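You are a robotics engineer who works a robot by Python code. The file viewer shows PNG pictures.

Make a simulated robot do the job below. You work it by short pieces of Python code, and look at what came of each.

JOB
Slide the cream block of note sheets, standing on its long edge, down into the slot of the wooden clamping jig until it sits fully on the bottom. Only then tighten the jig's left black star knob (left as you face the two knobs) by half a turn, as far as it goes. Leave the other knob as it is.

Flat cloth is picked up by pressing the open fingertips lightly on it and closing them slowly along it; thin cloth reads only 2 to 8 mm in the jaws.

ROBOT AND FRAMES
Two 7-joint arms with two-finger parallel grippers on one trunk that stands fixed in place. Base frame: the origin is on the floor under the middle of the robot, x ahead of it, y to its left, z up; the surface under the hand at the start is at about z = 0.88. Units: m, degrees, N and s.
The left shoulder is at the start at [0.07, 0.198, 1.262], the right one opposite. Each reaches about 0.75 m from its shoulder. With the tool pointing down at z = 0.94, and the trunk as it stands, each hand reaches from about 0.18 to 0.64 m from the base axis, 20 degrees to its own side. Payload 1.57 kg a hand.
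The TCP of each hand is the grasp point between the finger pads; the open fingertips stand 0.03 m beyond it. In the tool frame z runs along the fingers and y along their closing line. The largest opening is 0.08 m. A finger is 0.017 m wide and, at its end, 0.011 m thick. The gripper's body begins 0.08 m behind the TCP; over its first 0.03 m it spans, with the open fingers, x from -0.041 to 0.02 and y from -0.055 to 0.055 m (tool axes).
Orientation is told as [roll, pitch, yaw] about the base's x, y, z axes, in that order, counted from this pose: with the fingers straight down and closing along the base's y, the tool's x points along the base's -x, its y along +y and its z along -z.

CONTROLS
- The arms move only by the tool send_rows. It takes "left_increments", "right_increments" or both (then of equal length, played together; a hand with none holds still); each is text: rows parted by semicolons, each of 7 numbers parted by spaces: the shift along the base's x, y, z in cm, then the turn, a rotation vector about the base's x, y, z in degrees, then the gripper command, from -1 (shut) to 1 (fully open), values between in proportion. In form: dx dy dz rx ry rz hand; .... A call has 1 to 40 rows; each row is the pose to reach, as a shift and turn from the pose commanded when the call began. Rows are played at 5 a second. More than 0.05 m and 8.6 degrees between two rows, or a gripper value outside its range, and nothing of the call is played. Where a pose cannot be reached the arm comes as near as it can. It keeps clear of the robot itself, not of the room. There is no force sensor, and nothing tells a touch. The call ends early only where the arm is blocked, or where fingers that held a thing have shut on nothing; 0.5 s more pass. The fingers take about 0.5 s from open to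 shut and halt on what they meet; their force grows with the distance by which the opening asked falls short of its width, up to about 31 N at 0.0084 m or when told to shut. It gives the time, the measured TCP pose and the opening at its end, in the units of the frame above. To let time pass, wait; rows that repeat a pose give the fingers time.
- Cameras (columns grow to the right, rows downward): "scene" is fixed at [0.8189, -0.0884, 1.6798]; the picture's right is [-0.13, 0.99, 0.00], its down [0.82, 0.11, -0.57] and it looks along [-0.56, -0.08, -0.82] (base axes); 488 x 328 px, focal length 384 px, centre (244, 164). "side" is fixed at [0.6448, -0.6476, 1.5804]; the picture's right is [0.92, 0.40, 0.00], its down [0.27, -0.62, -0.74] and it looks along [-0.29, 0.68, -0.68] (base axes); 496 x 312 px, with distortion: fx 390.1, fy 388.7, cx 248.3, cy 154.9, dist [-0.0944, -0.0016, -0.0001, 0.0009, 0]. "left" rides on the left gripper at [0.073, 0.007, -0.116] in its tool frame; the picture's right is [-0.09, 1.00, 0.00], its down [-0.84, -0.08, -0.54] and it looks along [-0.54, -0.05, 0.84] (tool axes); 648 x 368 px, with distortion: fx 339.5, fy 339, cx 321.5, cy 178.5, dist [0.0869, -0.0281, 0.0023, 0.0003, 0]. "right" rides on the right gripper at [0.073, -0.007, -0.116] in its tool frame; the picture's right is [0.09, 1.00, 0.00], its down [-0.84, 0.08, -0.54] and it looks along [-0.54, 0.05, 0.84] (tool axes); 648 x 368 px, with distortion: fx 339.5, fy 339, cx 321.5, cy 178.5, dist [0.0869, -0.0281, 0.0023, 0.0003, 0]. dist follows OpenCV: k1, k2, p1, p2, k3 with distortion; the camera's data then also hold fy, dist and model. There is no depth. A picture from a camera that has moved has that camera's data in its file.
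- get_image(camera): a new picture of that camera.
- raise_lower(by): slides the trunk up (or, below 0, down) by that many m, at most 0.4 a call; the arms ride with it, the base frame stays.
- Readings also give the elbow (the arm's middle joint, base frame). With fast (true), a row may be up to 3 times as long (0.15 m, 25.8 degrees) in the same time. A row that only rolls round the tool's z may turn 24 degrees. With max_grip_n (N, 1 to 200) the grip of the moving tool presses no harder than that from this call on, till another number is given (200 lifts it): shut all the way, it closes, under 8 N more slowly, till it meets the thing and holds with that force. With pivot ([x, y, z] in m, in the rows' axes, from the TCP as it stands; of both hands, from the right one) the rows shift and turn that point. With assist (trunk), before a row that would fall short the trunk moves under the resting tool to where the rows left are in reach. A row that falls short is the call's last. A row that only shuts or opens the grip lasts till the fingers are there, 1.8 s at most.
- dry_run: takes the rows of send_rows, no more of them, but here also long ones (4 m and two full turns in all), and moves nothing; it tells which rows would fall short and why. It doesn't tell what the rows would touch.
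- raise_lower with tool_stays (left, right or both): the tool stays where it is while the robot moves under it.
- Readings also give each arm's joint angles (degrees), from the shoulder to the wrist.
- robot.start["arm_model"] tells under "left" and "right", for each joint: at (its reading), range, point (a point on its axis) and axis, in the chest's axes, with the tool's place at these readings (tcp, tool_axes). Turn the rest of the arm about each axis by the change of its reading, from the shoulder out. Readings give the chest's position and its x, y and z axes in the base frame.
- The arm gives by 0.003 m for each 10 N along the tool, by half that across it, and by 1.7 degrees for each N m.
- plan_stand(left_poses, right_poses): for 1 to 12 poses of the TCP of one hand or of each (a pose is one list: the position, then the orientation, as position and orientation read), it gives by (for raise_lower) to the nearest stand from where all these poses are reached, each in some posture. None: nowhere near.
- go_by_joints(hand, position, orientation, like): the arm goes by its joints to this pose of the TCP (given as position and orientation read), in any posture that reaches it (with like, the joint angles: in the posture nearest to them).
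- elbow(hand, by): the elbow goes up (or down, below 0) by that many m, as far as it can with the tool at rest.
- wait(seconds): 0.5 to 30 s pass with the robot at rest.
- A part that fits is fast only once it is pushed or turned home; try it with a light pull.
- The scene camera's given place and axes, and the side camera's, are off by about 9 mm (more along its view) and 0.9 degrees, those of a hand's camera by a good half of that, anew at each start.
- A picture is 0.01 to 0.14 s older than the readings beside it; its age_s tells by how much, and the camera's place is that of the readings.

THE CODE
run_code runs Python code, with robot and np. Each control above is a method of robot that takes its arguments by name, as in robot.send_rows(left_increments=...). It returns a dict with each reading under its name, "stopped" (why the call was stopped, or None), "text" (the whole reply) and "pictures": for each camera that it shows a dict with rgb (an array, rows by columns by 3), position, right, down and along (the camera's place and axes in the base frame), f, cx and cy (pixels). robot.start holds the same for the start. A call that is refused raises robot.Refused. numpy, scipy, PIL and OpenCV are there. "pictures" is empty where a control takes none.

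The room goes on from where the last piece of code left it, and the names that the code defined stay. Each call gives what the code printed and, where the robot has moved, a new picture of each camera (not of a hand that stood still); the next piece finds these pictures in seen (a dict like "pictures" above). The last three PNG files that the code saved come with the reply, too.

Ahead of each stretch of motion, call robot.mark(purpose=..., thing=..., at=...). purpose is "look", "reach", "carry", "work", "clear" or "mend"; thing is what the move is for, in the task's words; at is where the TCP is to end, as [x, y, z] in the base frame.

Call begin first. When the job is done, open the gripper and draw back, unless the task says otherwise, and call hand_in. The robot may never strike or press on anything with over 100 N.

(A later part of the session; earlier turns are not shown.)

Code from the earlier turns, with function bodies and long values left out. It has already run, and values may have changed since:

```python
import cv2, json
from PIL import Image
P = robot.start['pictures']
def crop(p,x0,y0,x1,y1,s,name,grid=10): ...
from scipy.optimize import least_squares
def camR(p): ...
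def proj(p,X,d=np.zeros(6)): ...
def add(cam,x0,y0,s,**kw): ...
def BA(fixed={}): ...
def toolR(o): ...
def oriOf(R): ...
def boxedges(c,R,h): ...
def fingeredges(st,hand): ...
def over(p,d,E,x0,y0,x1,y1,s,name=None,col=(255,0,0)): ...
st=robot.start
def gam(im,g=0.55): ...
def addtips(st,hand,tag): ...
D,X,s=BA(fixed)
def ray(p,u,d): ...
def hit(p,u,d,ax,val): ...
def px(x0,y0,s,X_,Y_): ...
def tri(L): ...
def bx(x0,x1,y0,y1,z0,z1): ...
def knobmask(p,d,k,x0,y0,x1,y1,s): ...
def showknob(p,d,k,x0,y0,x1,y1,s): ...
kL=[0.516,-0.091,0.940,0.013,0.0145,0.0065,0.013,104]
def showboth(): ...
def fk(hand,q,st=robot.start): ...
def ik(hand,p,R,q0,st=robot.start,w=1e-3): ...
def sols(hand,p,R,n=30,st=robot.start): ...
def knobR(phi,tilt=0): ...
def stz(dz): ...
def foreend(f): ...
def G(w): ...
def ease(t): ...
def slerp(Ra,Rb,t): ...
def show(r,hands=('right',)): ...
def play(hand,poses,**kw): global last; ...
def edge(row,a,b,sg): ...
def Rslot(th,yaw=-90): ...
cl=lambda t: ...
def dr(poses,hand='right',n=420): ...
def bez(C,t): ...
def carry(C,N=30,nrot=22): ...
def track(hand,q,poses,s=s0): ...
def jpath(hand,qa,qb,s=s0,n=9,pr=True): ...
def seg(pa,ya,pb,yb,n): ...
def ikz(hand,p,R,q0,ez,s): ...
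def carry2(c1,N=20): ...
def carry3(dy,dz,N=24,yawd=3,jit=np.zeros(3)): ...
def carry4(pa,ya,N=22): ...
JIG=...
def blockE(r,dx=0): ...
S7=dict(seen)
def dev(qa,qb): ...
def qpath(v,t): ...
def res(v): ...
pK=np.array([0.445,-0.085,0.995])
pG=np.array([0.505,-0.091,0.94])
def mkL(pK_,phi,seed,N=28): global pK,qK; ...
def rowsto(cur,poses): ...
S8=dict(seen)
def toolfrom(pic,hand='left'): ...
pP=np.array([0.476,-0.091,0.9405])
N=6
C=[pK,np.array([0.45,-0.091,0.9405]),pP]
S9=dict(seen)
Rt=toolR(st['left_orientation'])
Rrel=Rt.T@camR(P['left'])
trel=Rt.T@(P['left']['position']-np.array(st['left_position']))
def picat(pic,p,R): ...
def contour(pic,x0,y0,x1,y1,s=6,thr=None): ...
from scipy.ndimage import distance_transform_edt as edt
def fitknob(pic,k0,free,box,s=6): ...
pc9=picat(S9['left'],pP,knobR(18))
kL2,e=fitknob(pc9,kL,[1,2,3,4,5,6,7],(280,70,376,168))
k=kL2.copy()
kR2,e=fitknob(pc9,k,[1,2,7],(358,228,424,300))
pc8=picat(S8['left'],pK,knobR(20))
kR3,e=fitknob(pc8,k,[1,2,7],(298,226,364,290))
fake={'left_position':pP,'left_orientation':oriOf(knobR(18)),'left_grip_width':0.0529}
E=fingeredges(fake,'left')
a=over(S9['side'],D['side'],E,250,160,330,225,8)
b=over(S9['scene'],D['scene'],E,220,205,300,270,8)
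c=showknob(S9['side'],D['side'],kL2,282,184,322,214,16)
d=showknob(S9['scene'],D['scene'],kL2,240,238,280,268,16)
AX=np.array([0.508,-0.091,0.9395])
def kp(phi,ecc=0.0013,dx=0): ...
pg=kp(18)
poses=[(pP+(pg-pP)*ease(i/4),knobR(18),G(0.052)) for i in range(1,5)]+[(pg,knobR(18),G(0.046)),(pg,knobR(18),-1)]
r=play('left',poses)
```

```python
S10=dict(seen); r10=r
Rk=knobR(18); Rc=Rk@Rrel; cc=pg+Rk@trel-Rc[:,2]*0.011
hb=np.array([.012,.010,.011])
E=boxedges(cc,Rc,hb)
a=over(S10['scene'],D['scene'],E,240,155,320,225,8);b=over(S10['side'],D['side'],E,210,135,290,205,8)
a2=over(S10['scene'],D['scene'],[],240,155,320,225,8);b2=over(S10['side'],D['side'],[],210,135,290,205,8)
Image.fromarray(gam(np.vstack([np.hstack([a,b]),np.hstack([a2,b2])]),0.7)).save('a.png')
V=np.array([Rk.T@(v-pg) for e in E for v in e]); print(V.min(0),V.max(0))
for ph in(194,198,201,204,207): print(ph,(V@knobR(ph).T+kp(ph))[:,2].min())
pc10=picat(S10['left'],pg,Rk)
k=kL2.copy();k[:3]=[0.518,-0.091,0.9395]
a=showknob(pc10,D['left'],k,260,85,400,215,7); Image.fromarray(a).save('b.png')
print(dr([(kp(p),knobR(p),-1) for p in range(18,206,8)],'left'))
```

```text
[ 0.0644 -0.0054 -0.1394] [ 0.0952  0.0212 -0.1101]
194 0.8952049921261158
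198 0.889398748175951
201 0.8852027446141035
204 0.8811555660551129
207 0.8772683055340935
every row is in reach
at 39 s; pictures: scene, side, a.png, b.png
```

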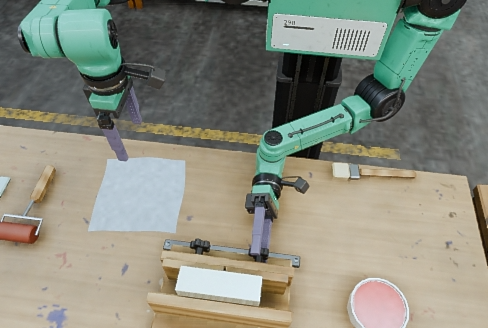

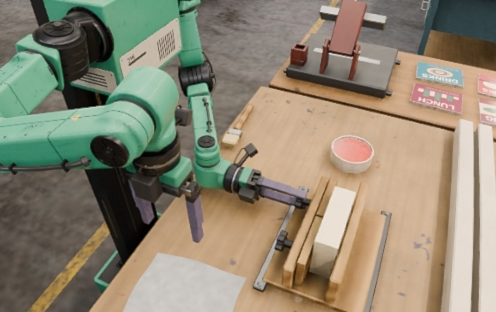

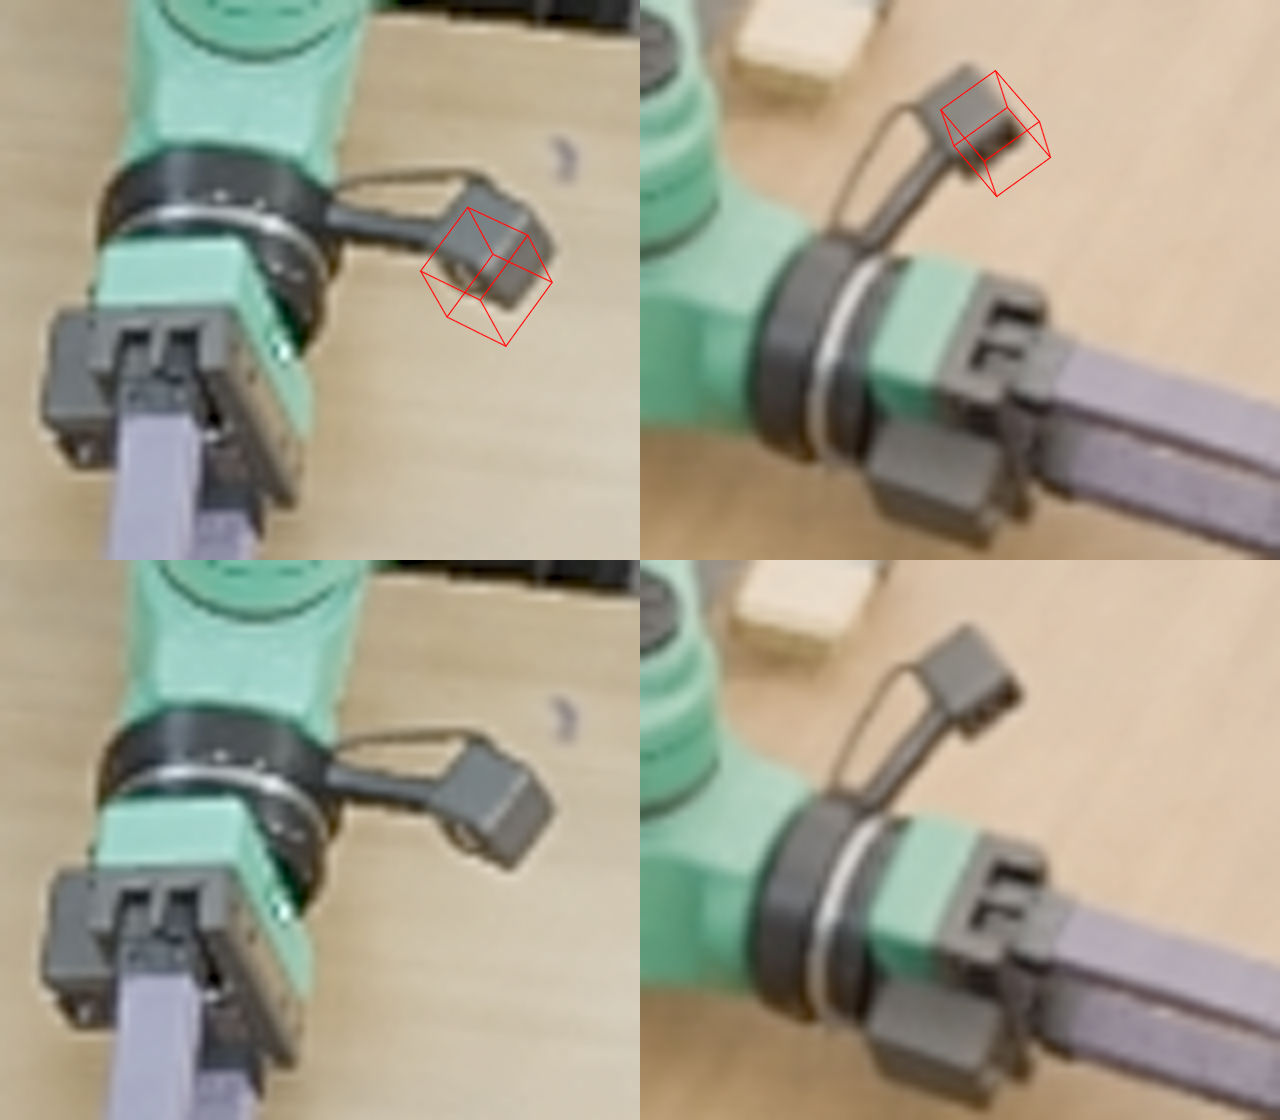

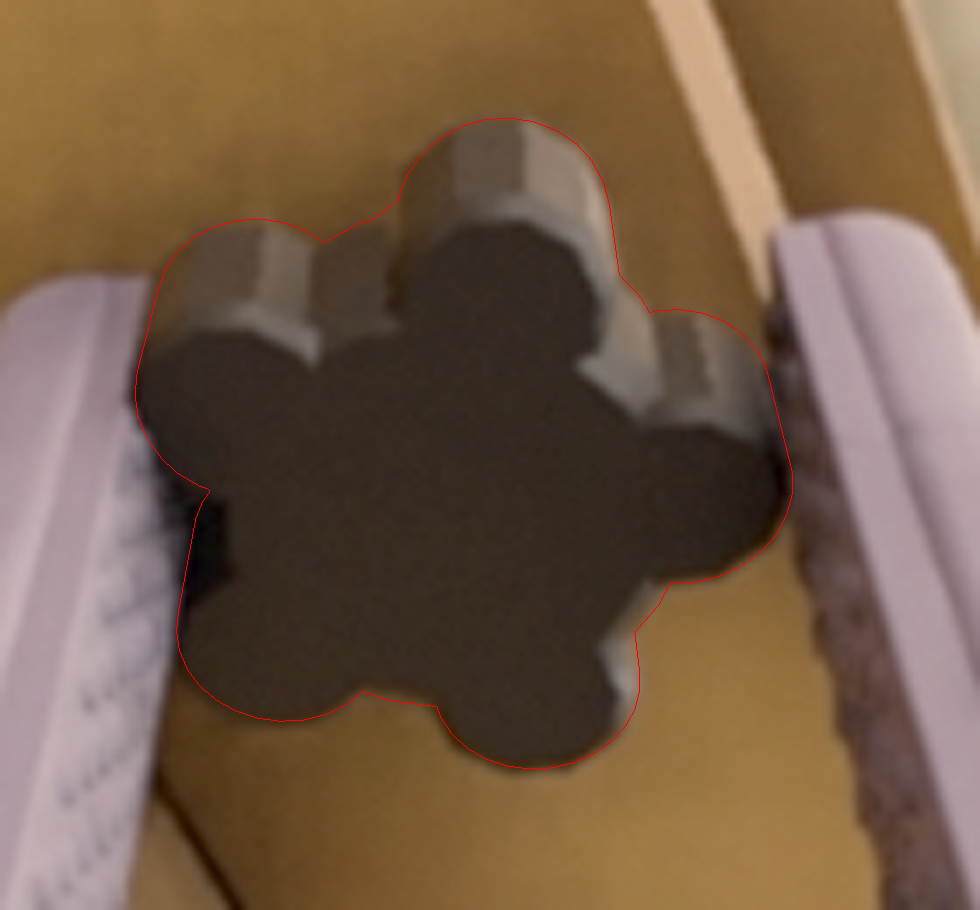

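```python
def turnrows(a,b,N):
    w=np.minimum(1,np.minimum(np.arange(1,N+1)/2,np.arange(N,0,-1)/3)); u=np.cumsum(w)/w.sum()
    return [(kp(p),knobR(p),-1) for p in a+(b-a)*u]
kref=k.copy()
def phase_in_hand(pic,rng_=range(-36,36,4)):
    g=cv2.GaussianBlur(pic['rgb'][90:210,270:390,0].astype(float),(0,0),0.8); G_=np.hypot(cv2.Sobel(g,-1,1,0),cv2.Sobel(g,-1,0,1)); out=[]
    for d in rng_:
        kk=kref.copy();kk[7]+=d; m=knobmask(pc10,D['left'],kk,270,90,390,210,1); c=max(cv2.findContours(m,cv2.RETR_EXTERNAL,cv2.CHAIN_APPROX_NONE)[0],key=len)[:,0]
        out.append((g[m>0].mean(),d))
    return min(out)[1]
print('ref',phase_in_hand(S10['left']))
robot.mark(purpose='work',thing="the jig's left black star knob: tighten by half a turn",at=kp(198).tolist())
r=play('left',turnrows(18,58,7))
gi=robot.get_image(camera='left')['pictures']['left']; d=phase_in_hand(gi); print('slip',d)
if r['stopped'] is None and abs(d)<=8:
    r=play('left',turnrows(58,198,19))
Image.fromarray(gi['rgb']).save('a.png')
```

```text
ref 0
stopped None clock 40.5 chest [0.0024, -0.0018, 1.2602]
left [0.5062, -0.0915, 0.9421] [90.0, 58.0, -90.1] 0.0398 [11.9, -6.2, -56.6, 79.1, 97.0, 56.6, 121.1] [0.1387, 0.1491, 1.0216]
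slip 0
stopped None clock 44.7 chest [0.0041, -0.0028, 1.2616]
left [0.5072, -0.0905, 0.9382] [-89.8, -18.1, 89.8] 0.0398 [17.9, -2.7, -64.0, 78.6, 104.4, 62.6, -16.9] [0.1581, 0.1607, 1.0306]
at 45 s; pictures: scene, left, side, a.png
```

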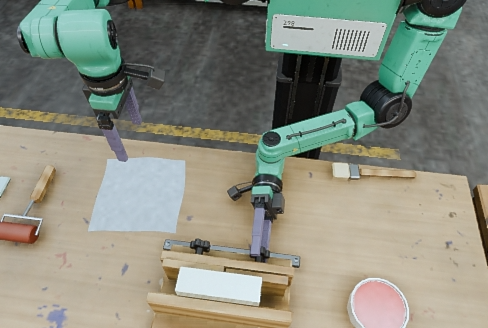

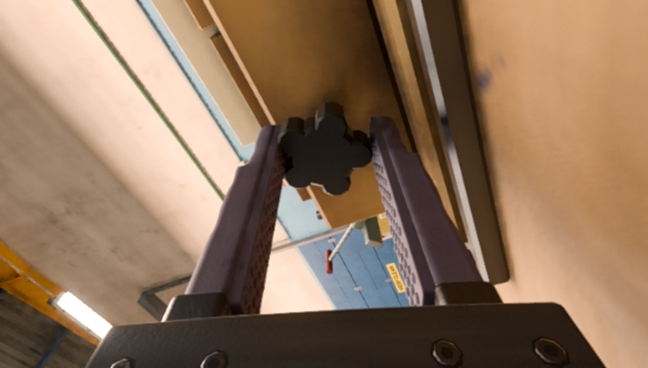

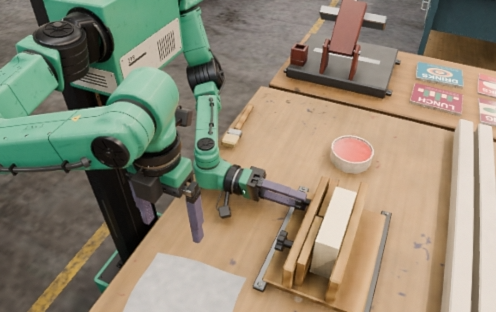

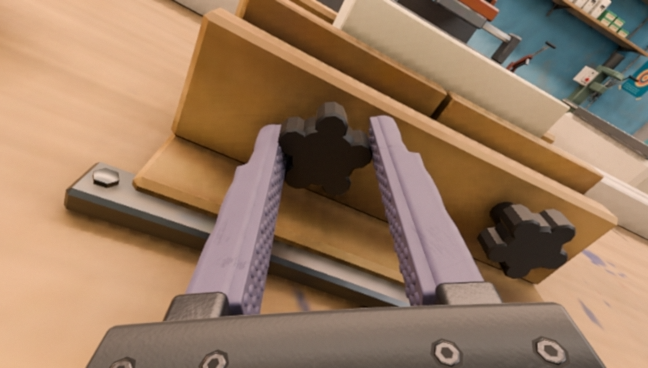

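```python
S11=dict(seen); r11=r
def sk(pic): 
    q=dict(pc10); q['rgb']=pic['rgb']; return showknob(q,D['left'],kref,270,92,390,205,6)
Image.fromarray(np.hstack([sk(S10['left']),sk(S11['left'])])).save('a.png')
a=over(S7['side'],D['side'],[],270,170,375,300,6);b=over(S11['side'],D['side'],[],270,170,375,300,6)
Image.fromarray(np.hstack([a,b])).save('b.png')
Rk=knobR(198); Rc=Rk@Rrel; cc=kp(198)+Rk@(trel+[0,0,-0.007])-Rc[:,2]*0.011
E=boxedges(cc,Rc,hb)
a=over(S11['scene'],D['scene'],E,215,160,295,230,8);b=over(S11['side'],D['side'],E,195,160,275,230,8)
Image.fromarray(gam(np.hstack([a,b]),0.7)).save('c.png')
print(S11['left']['position'])
```

```text
[ 0.392  -0.1567  0.9091]
at 45 s; pictures: a.png, b.png, c.png
```

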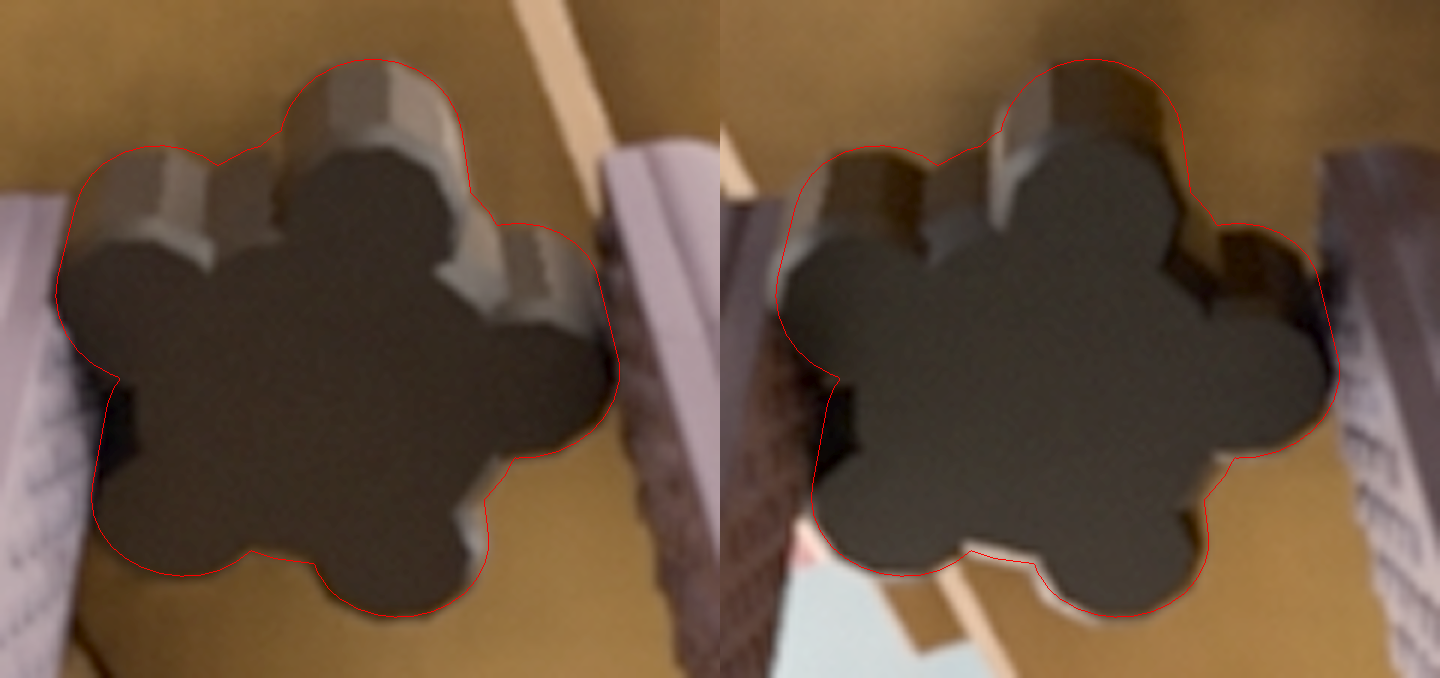

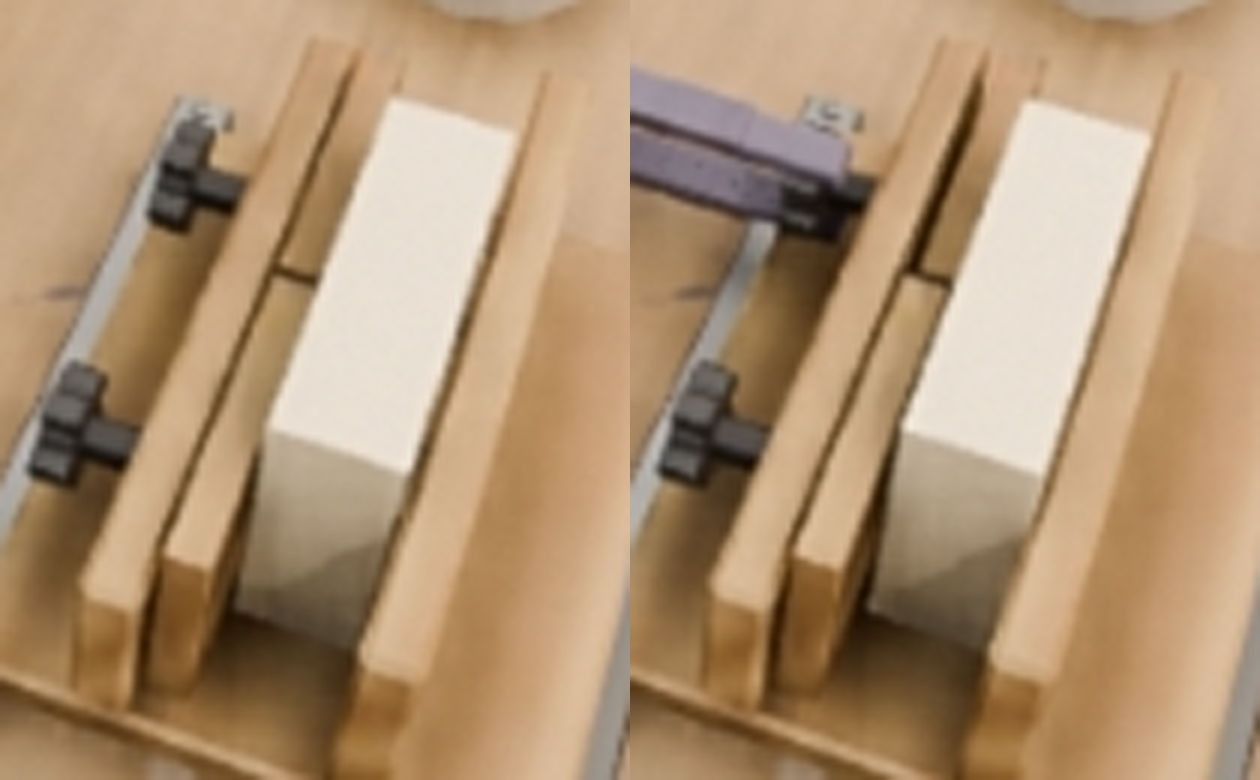

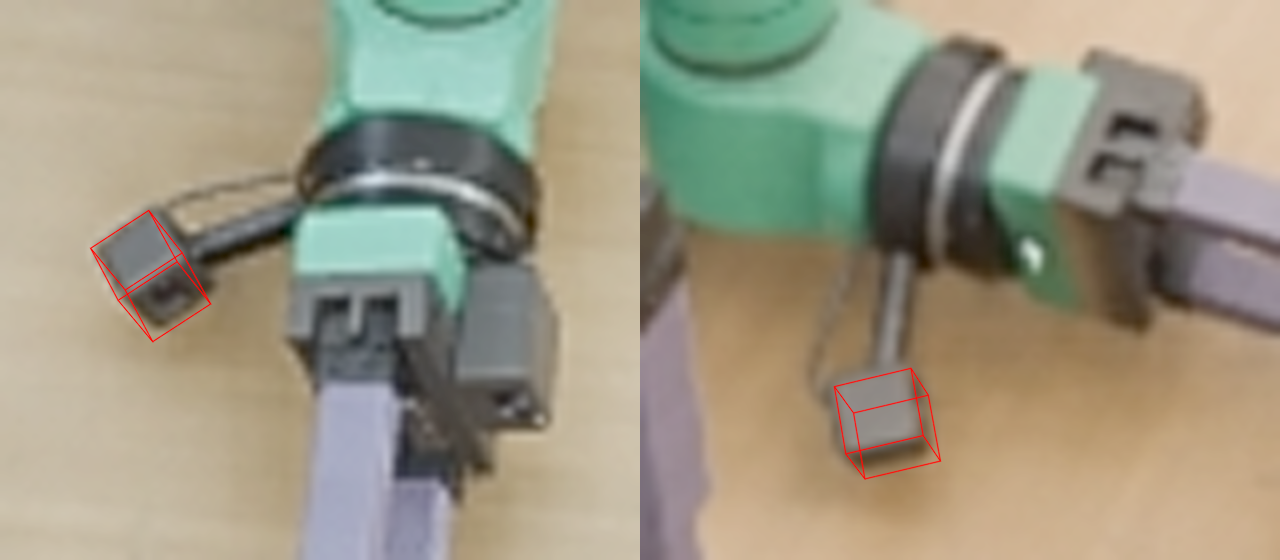

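```python
robot.mark(purpose='work',thing="the jig's left black star knob: snug against its stop",at=kp(202).tolist())
r=play('left',[(kp(p),knobR(p),-1) for p in(200,202)])
gi=robot.get_image(camera='left')['pictures']['left']
Image.fromarray(np.hstack([sk(S11['left']),sk(gi)])).save('a.png')
```

```text
stopped None clock 45.5 chest [0.0027, -0.0029, 1.2597]
left [0.5061, -0.0893, 0.9386] [-89.9, -20.4, 89.8] 0.04 [17.9, -2.7, -64.1, 78.6, 104.3, 62.8, -19.2] [0.1581, 0.1607, 1.0306]
at 45 s; pictures: scene, side, a.png
```

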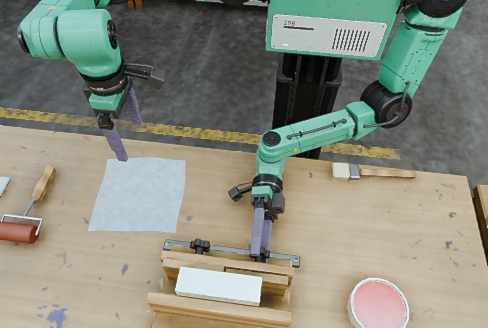

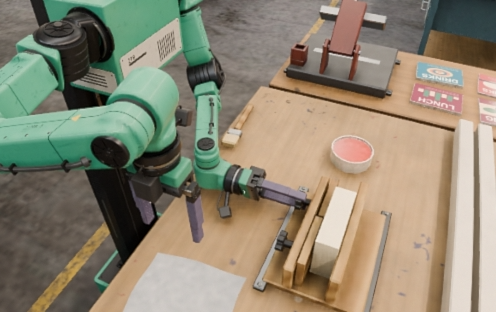

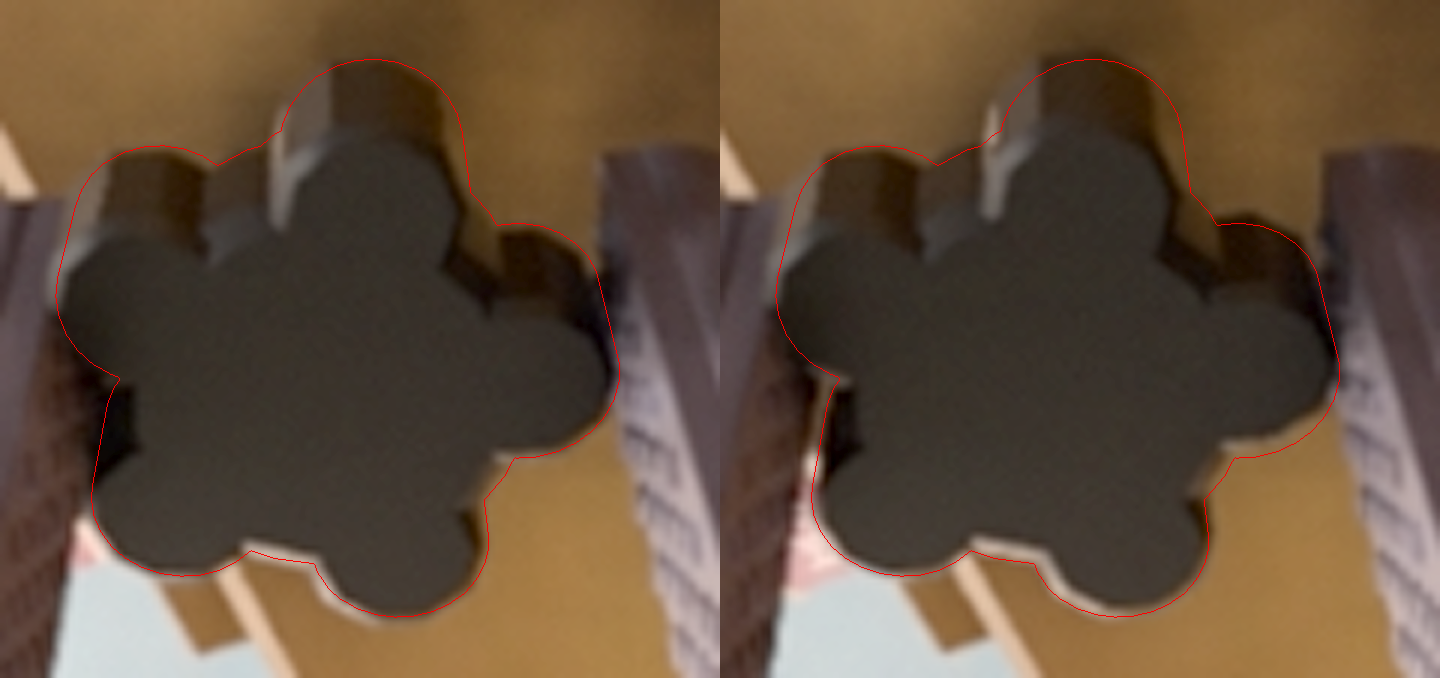

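```python
pa=kp(202); pe=np.array([0.43,-0.075,1.01]); N=11
C=[pa,pa+[-0.055,0,0],pa+[-0.07,0,0.005],pe]
poses=[]
for i in range(1,N+1):
    p=bez(C,ease(i/N)); poses.append((p,knobR(202-4*cl(i/3)),G(0.049+0.031*cl((p[2]-0.955)/0.045))))
tx=dr(poses,'left');print(tx); assert tx.startswith('every')
robot.mark(purpose='clear',thing="the jig's left black star knob",at=pe.tolist())
r=play('left',[(pa,knobR(202),G(0.049))])
assert r['left_grip_width']>0.046
r=play('left',poses)
```

```text
every row is in reach
stopped None clock 46.2 chest [0.0022, -0.0028, 1.2598]
left [0.5071, -0.0894, 0.9385] [-90.2, -22.1, 90.0] 0.049 [18.1, -2.7, -64.2, 78.3, 104.1, 62.9, -20.4] [0.1608, 0.1599, 1.0255]
stopped None clock 48.7 chest [0.0019, -0.0017, 1.2617]
left [0.4279, -0.0736, 1.0108] [-89.8, -17.9, 89.7] 0.0799 [8.6, 8.3, -67.6, 110.9, 107.4, 71.4, -35.0] [0.1193, 0.209, 1.0132]
at 49 s; pictures: scene, left, side
```

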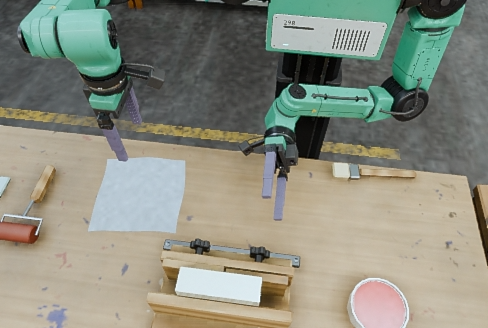

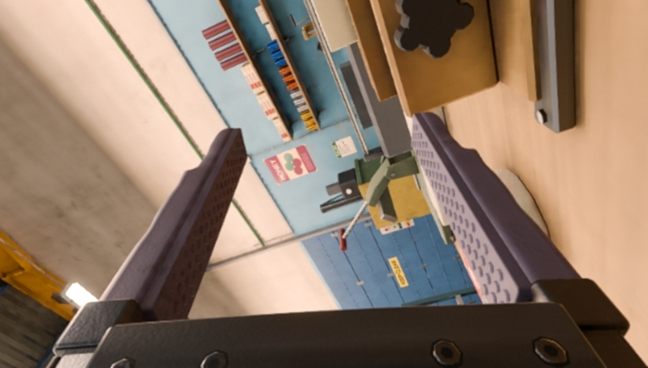

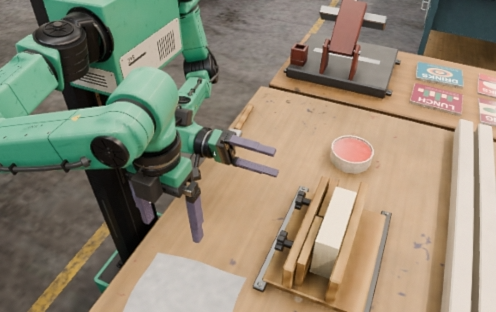

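```python
S12=dict(seen)
kE=kref.copy();kE[7]+=180
pc=picat(S12['left'],pe,knobR(198))
kE2,e=fitknob(pc,kE,[1,2],(385,0,485,70)) if False else (kE,0)
Image.fromarray(showknob(pc,D['left'],kE,370,0,500,80,8)).save('a.png')
BL=bx(0.590,0.634,-0.2285,-0.0795,0.898,1.0012)
a=over(S7['scene'],D['scene'],[],160,230,300,320,5);b=over(S12['scene'],D['scene'],[],160,230,300,320,5)
c=over(S7['side'],D['side'],BL,250,170,390,300,5);d=over(S12['side'],D['side'],BL,250,170,390,300,5)
Image.fromarray(np.vstack([np.hstack([a,b]),np.hstack([c,d])])).save('b.png')
```

```text
at 49 s; pictures: a.png, b.png
```

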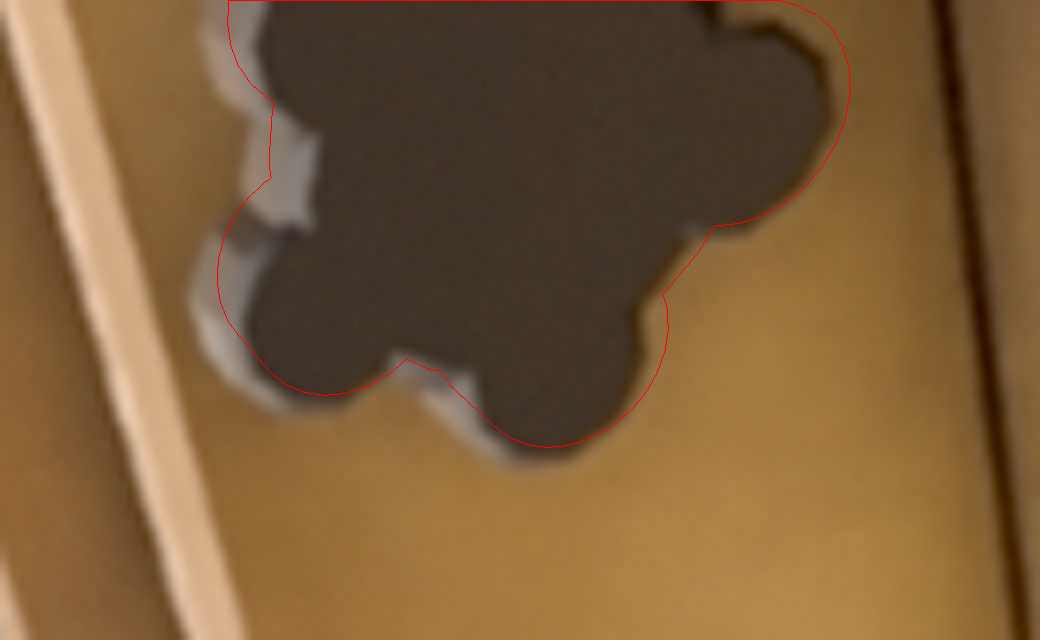

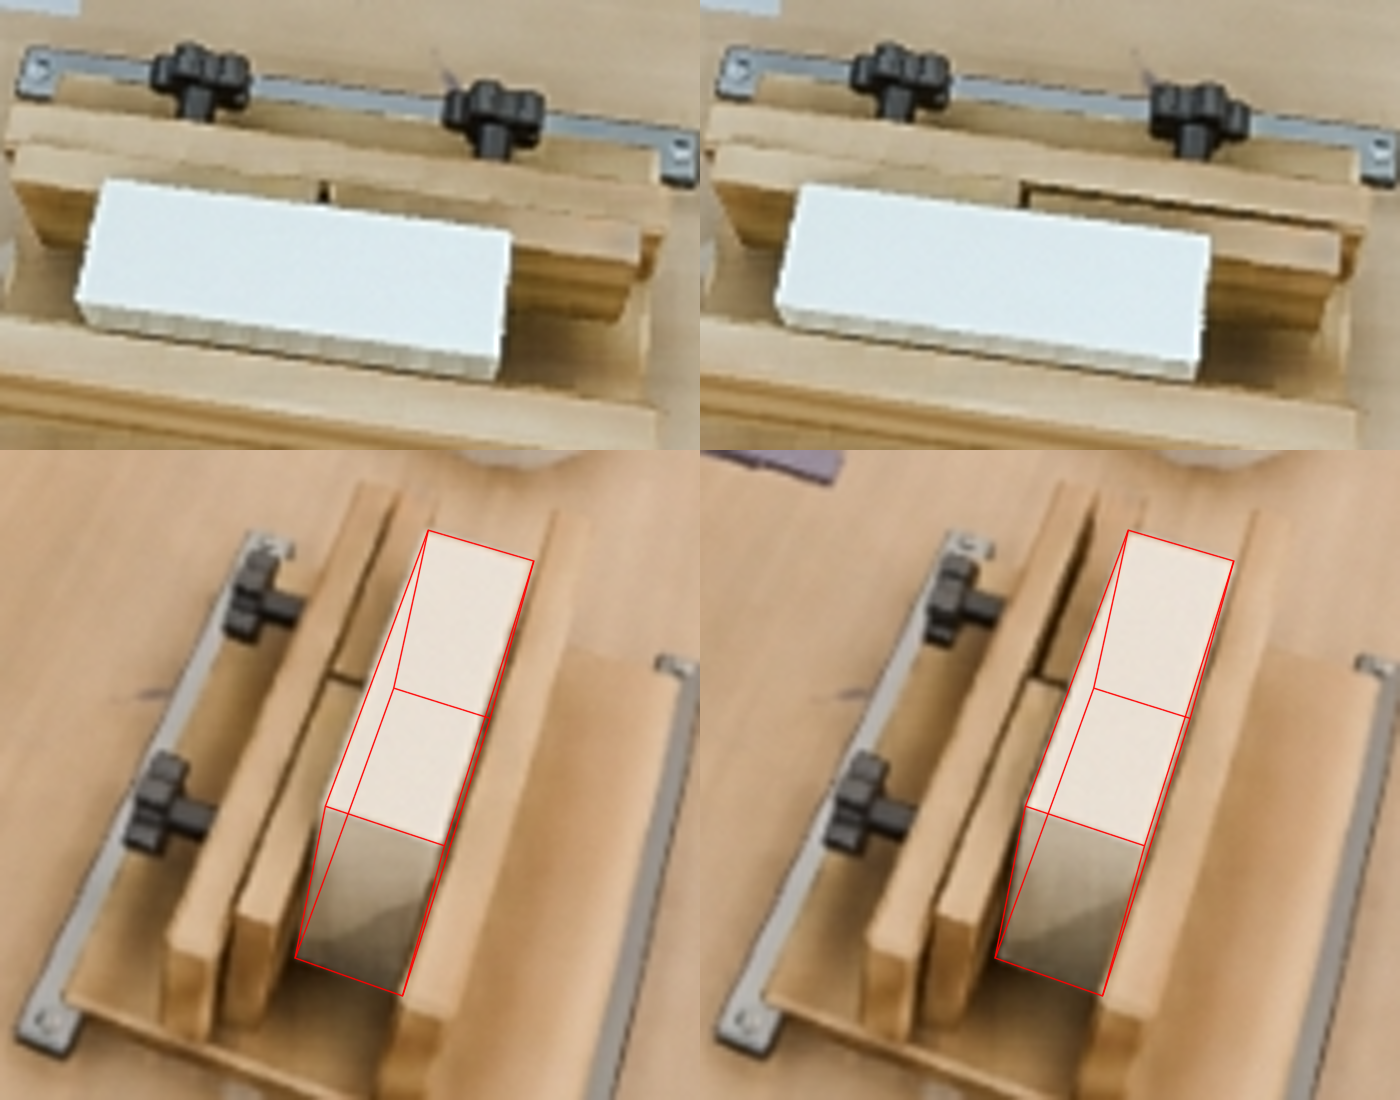

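Request:
hand_in()

```text
Handed in.
```

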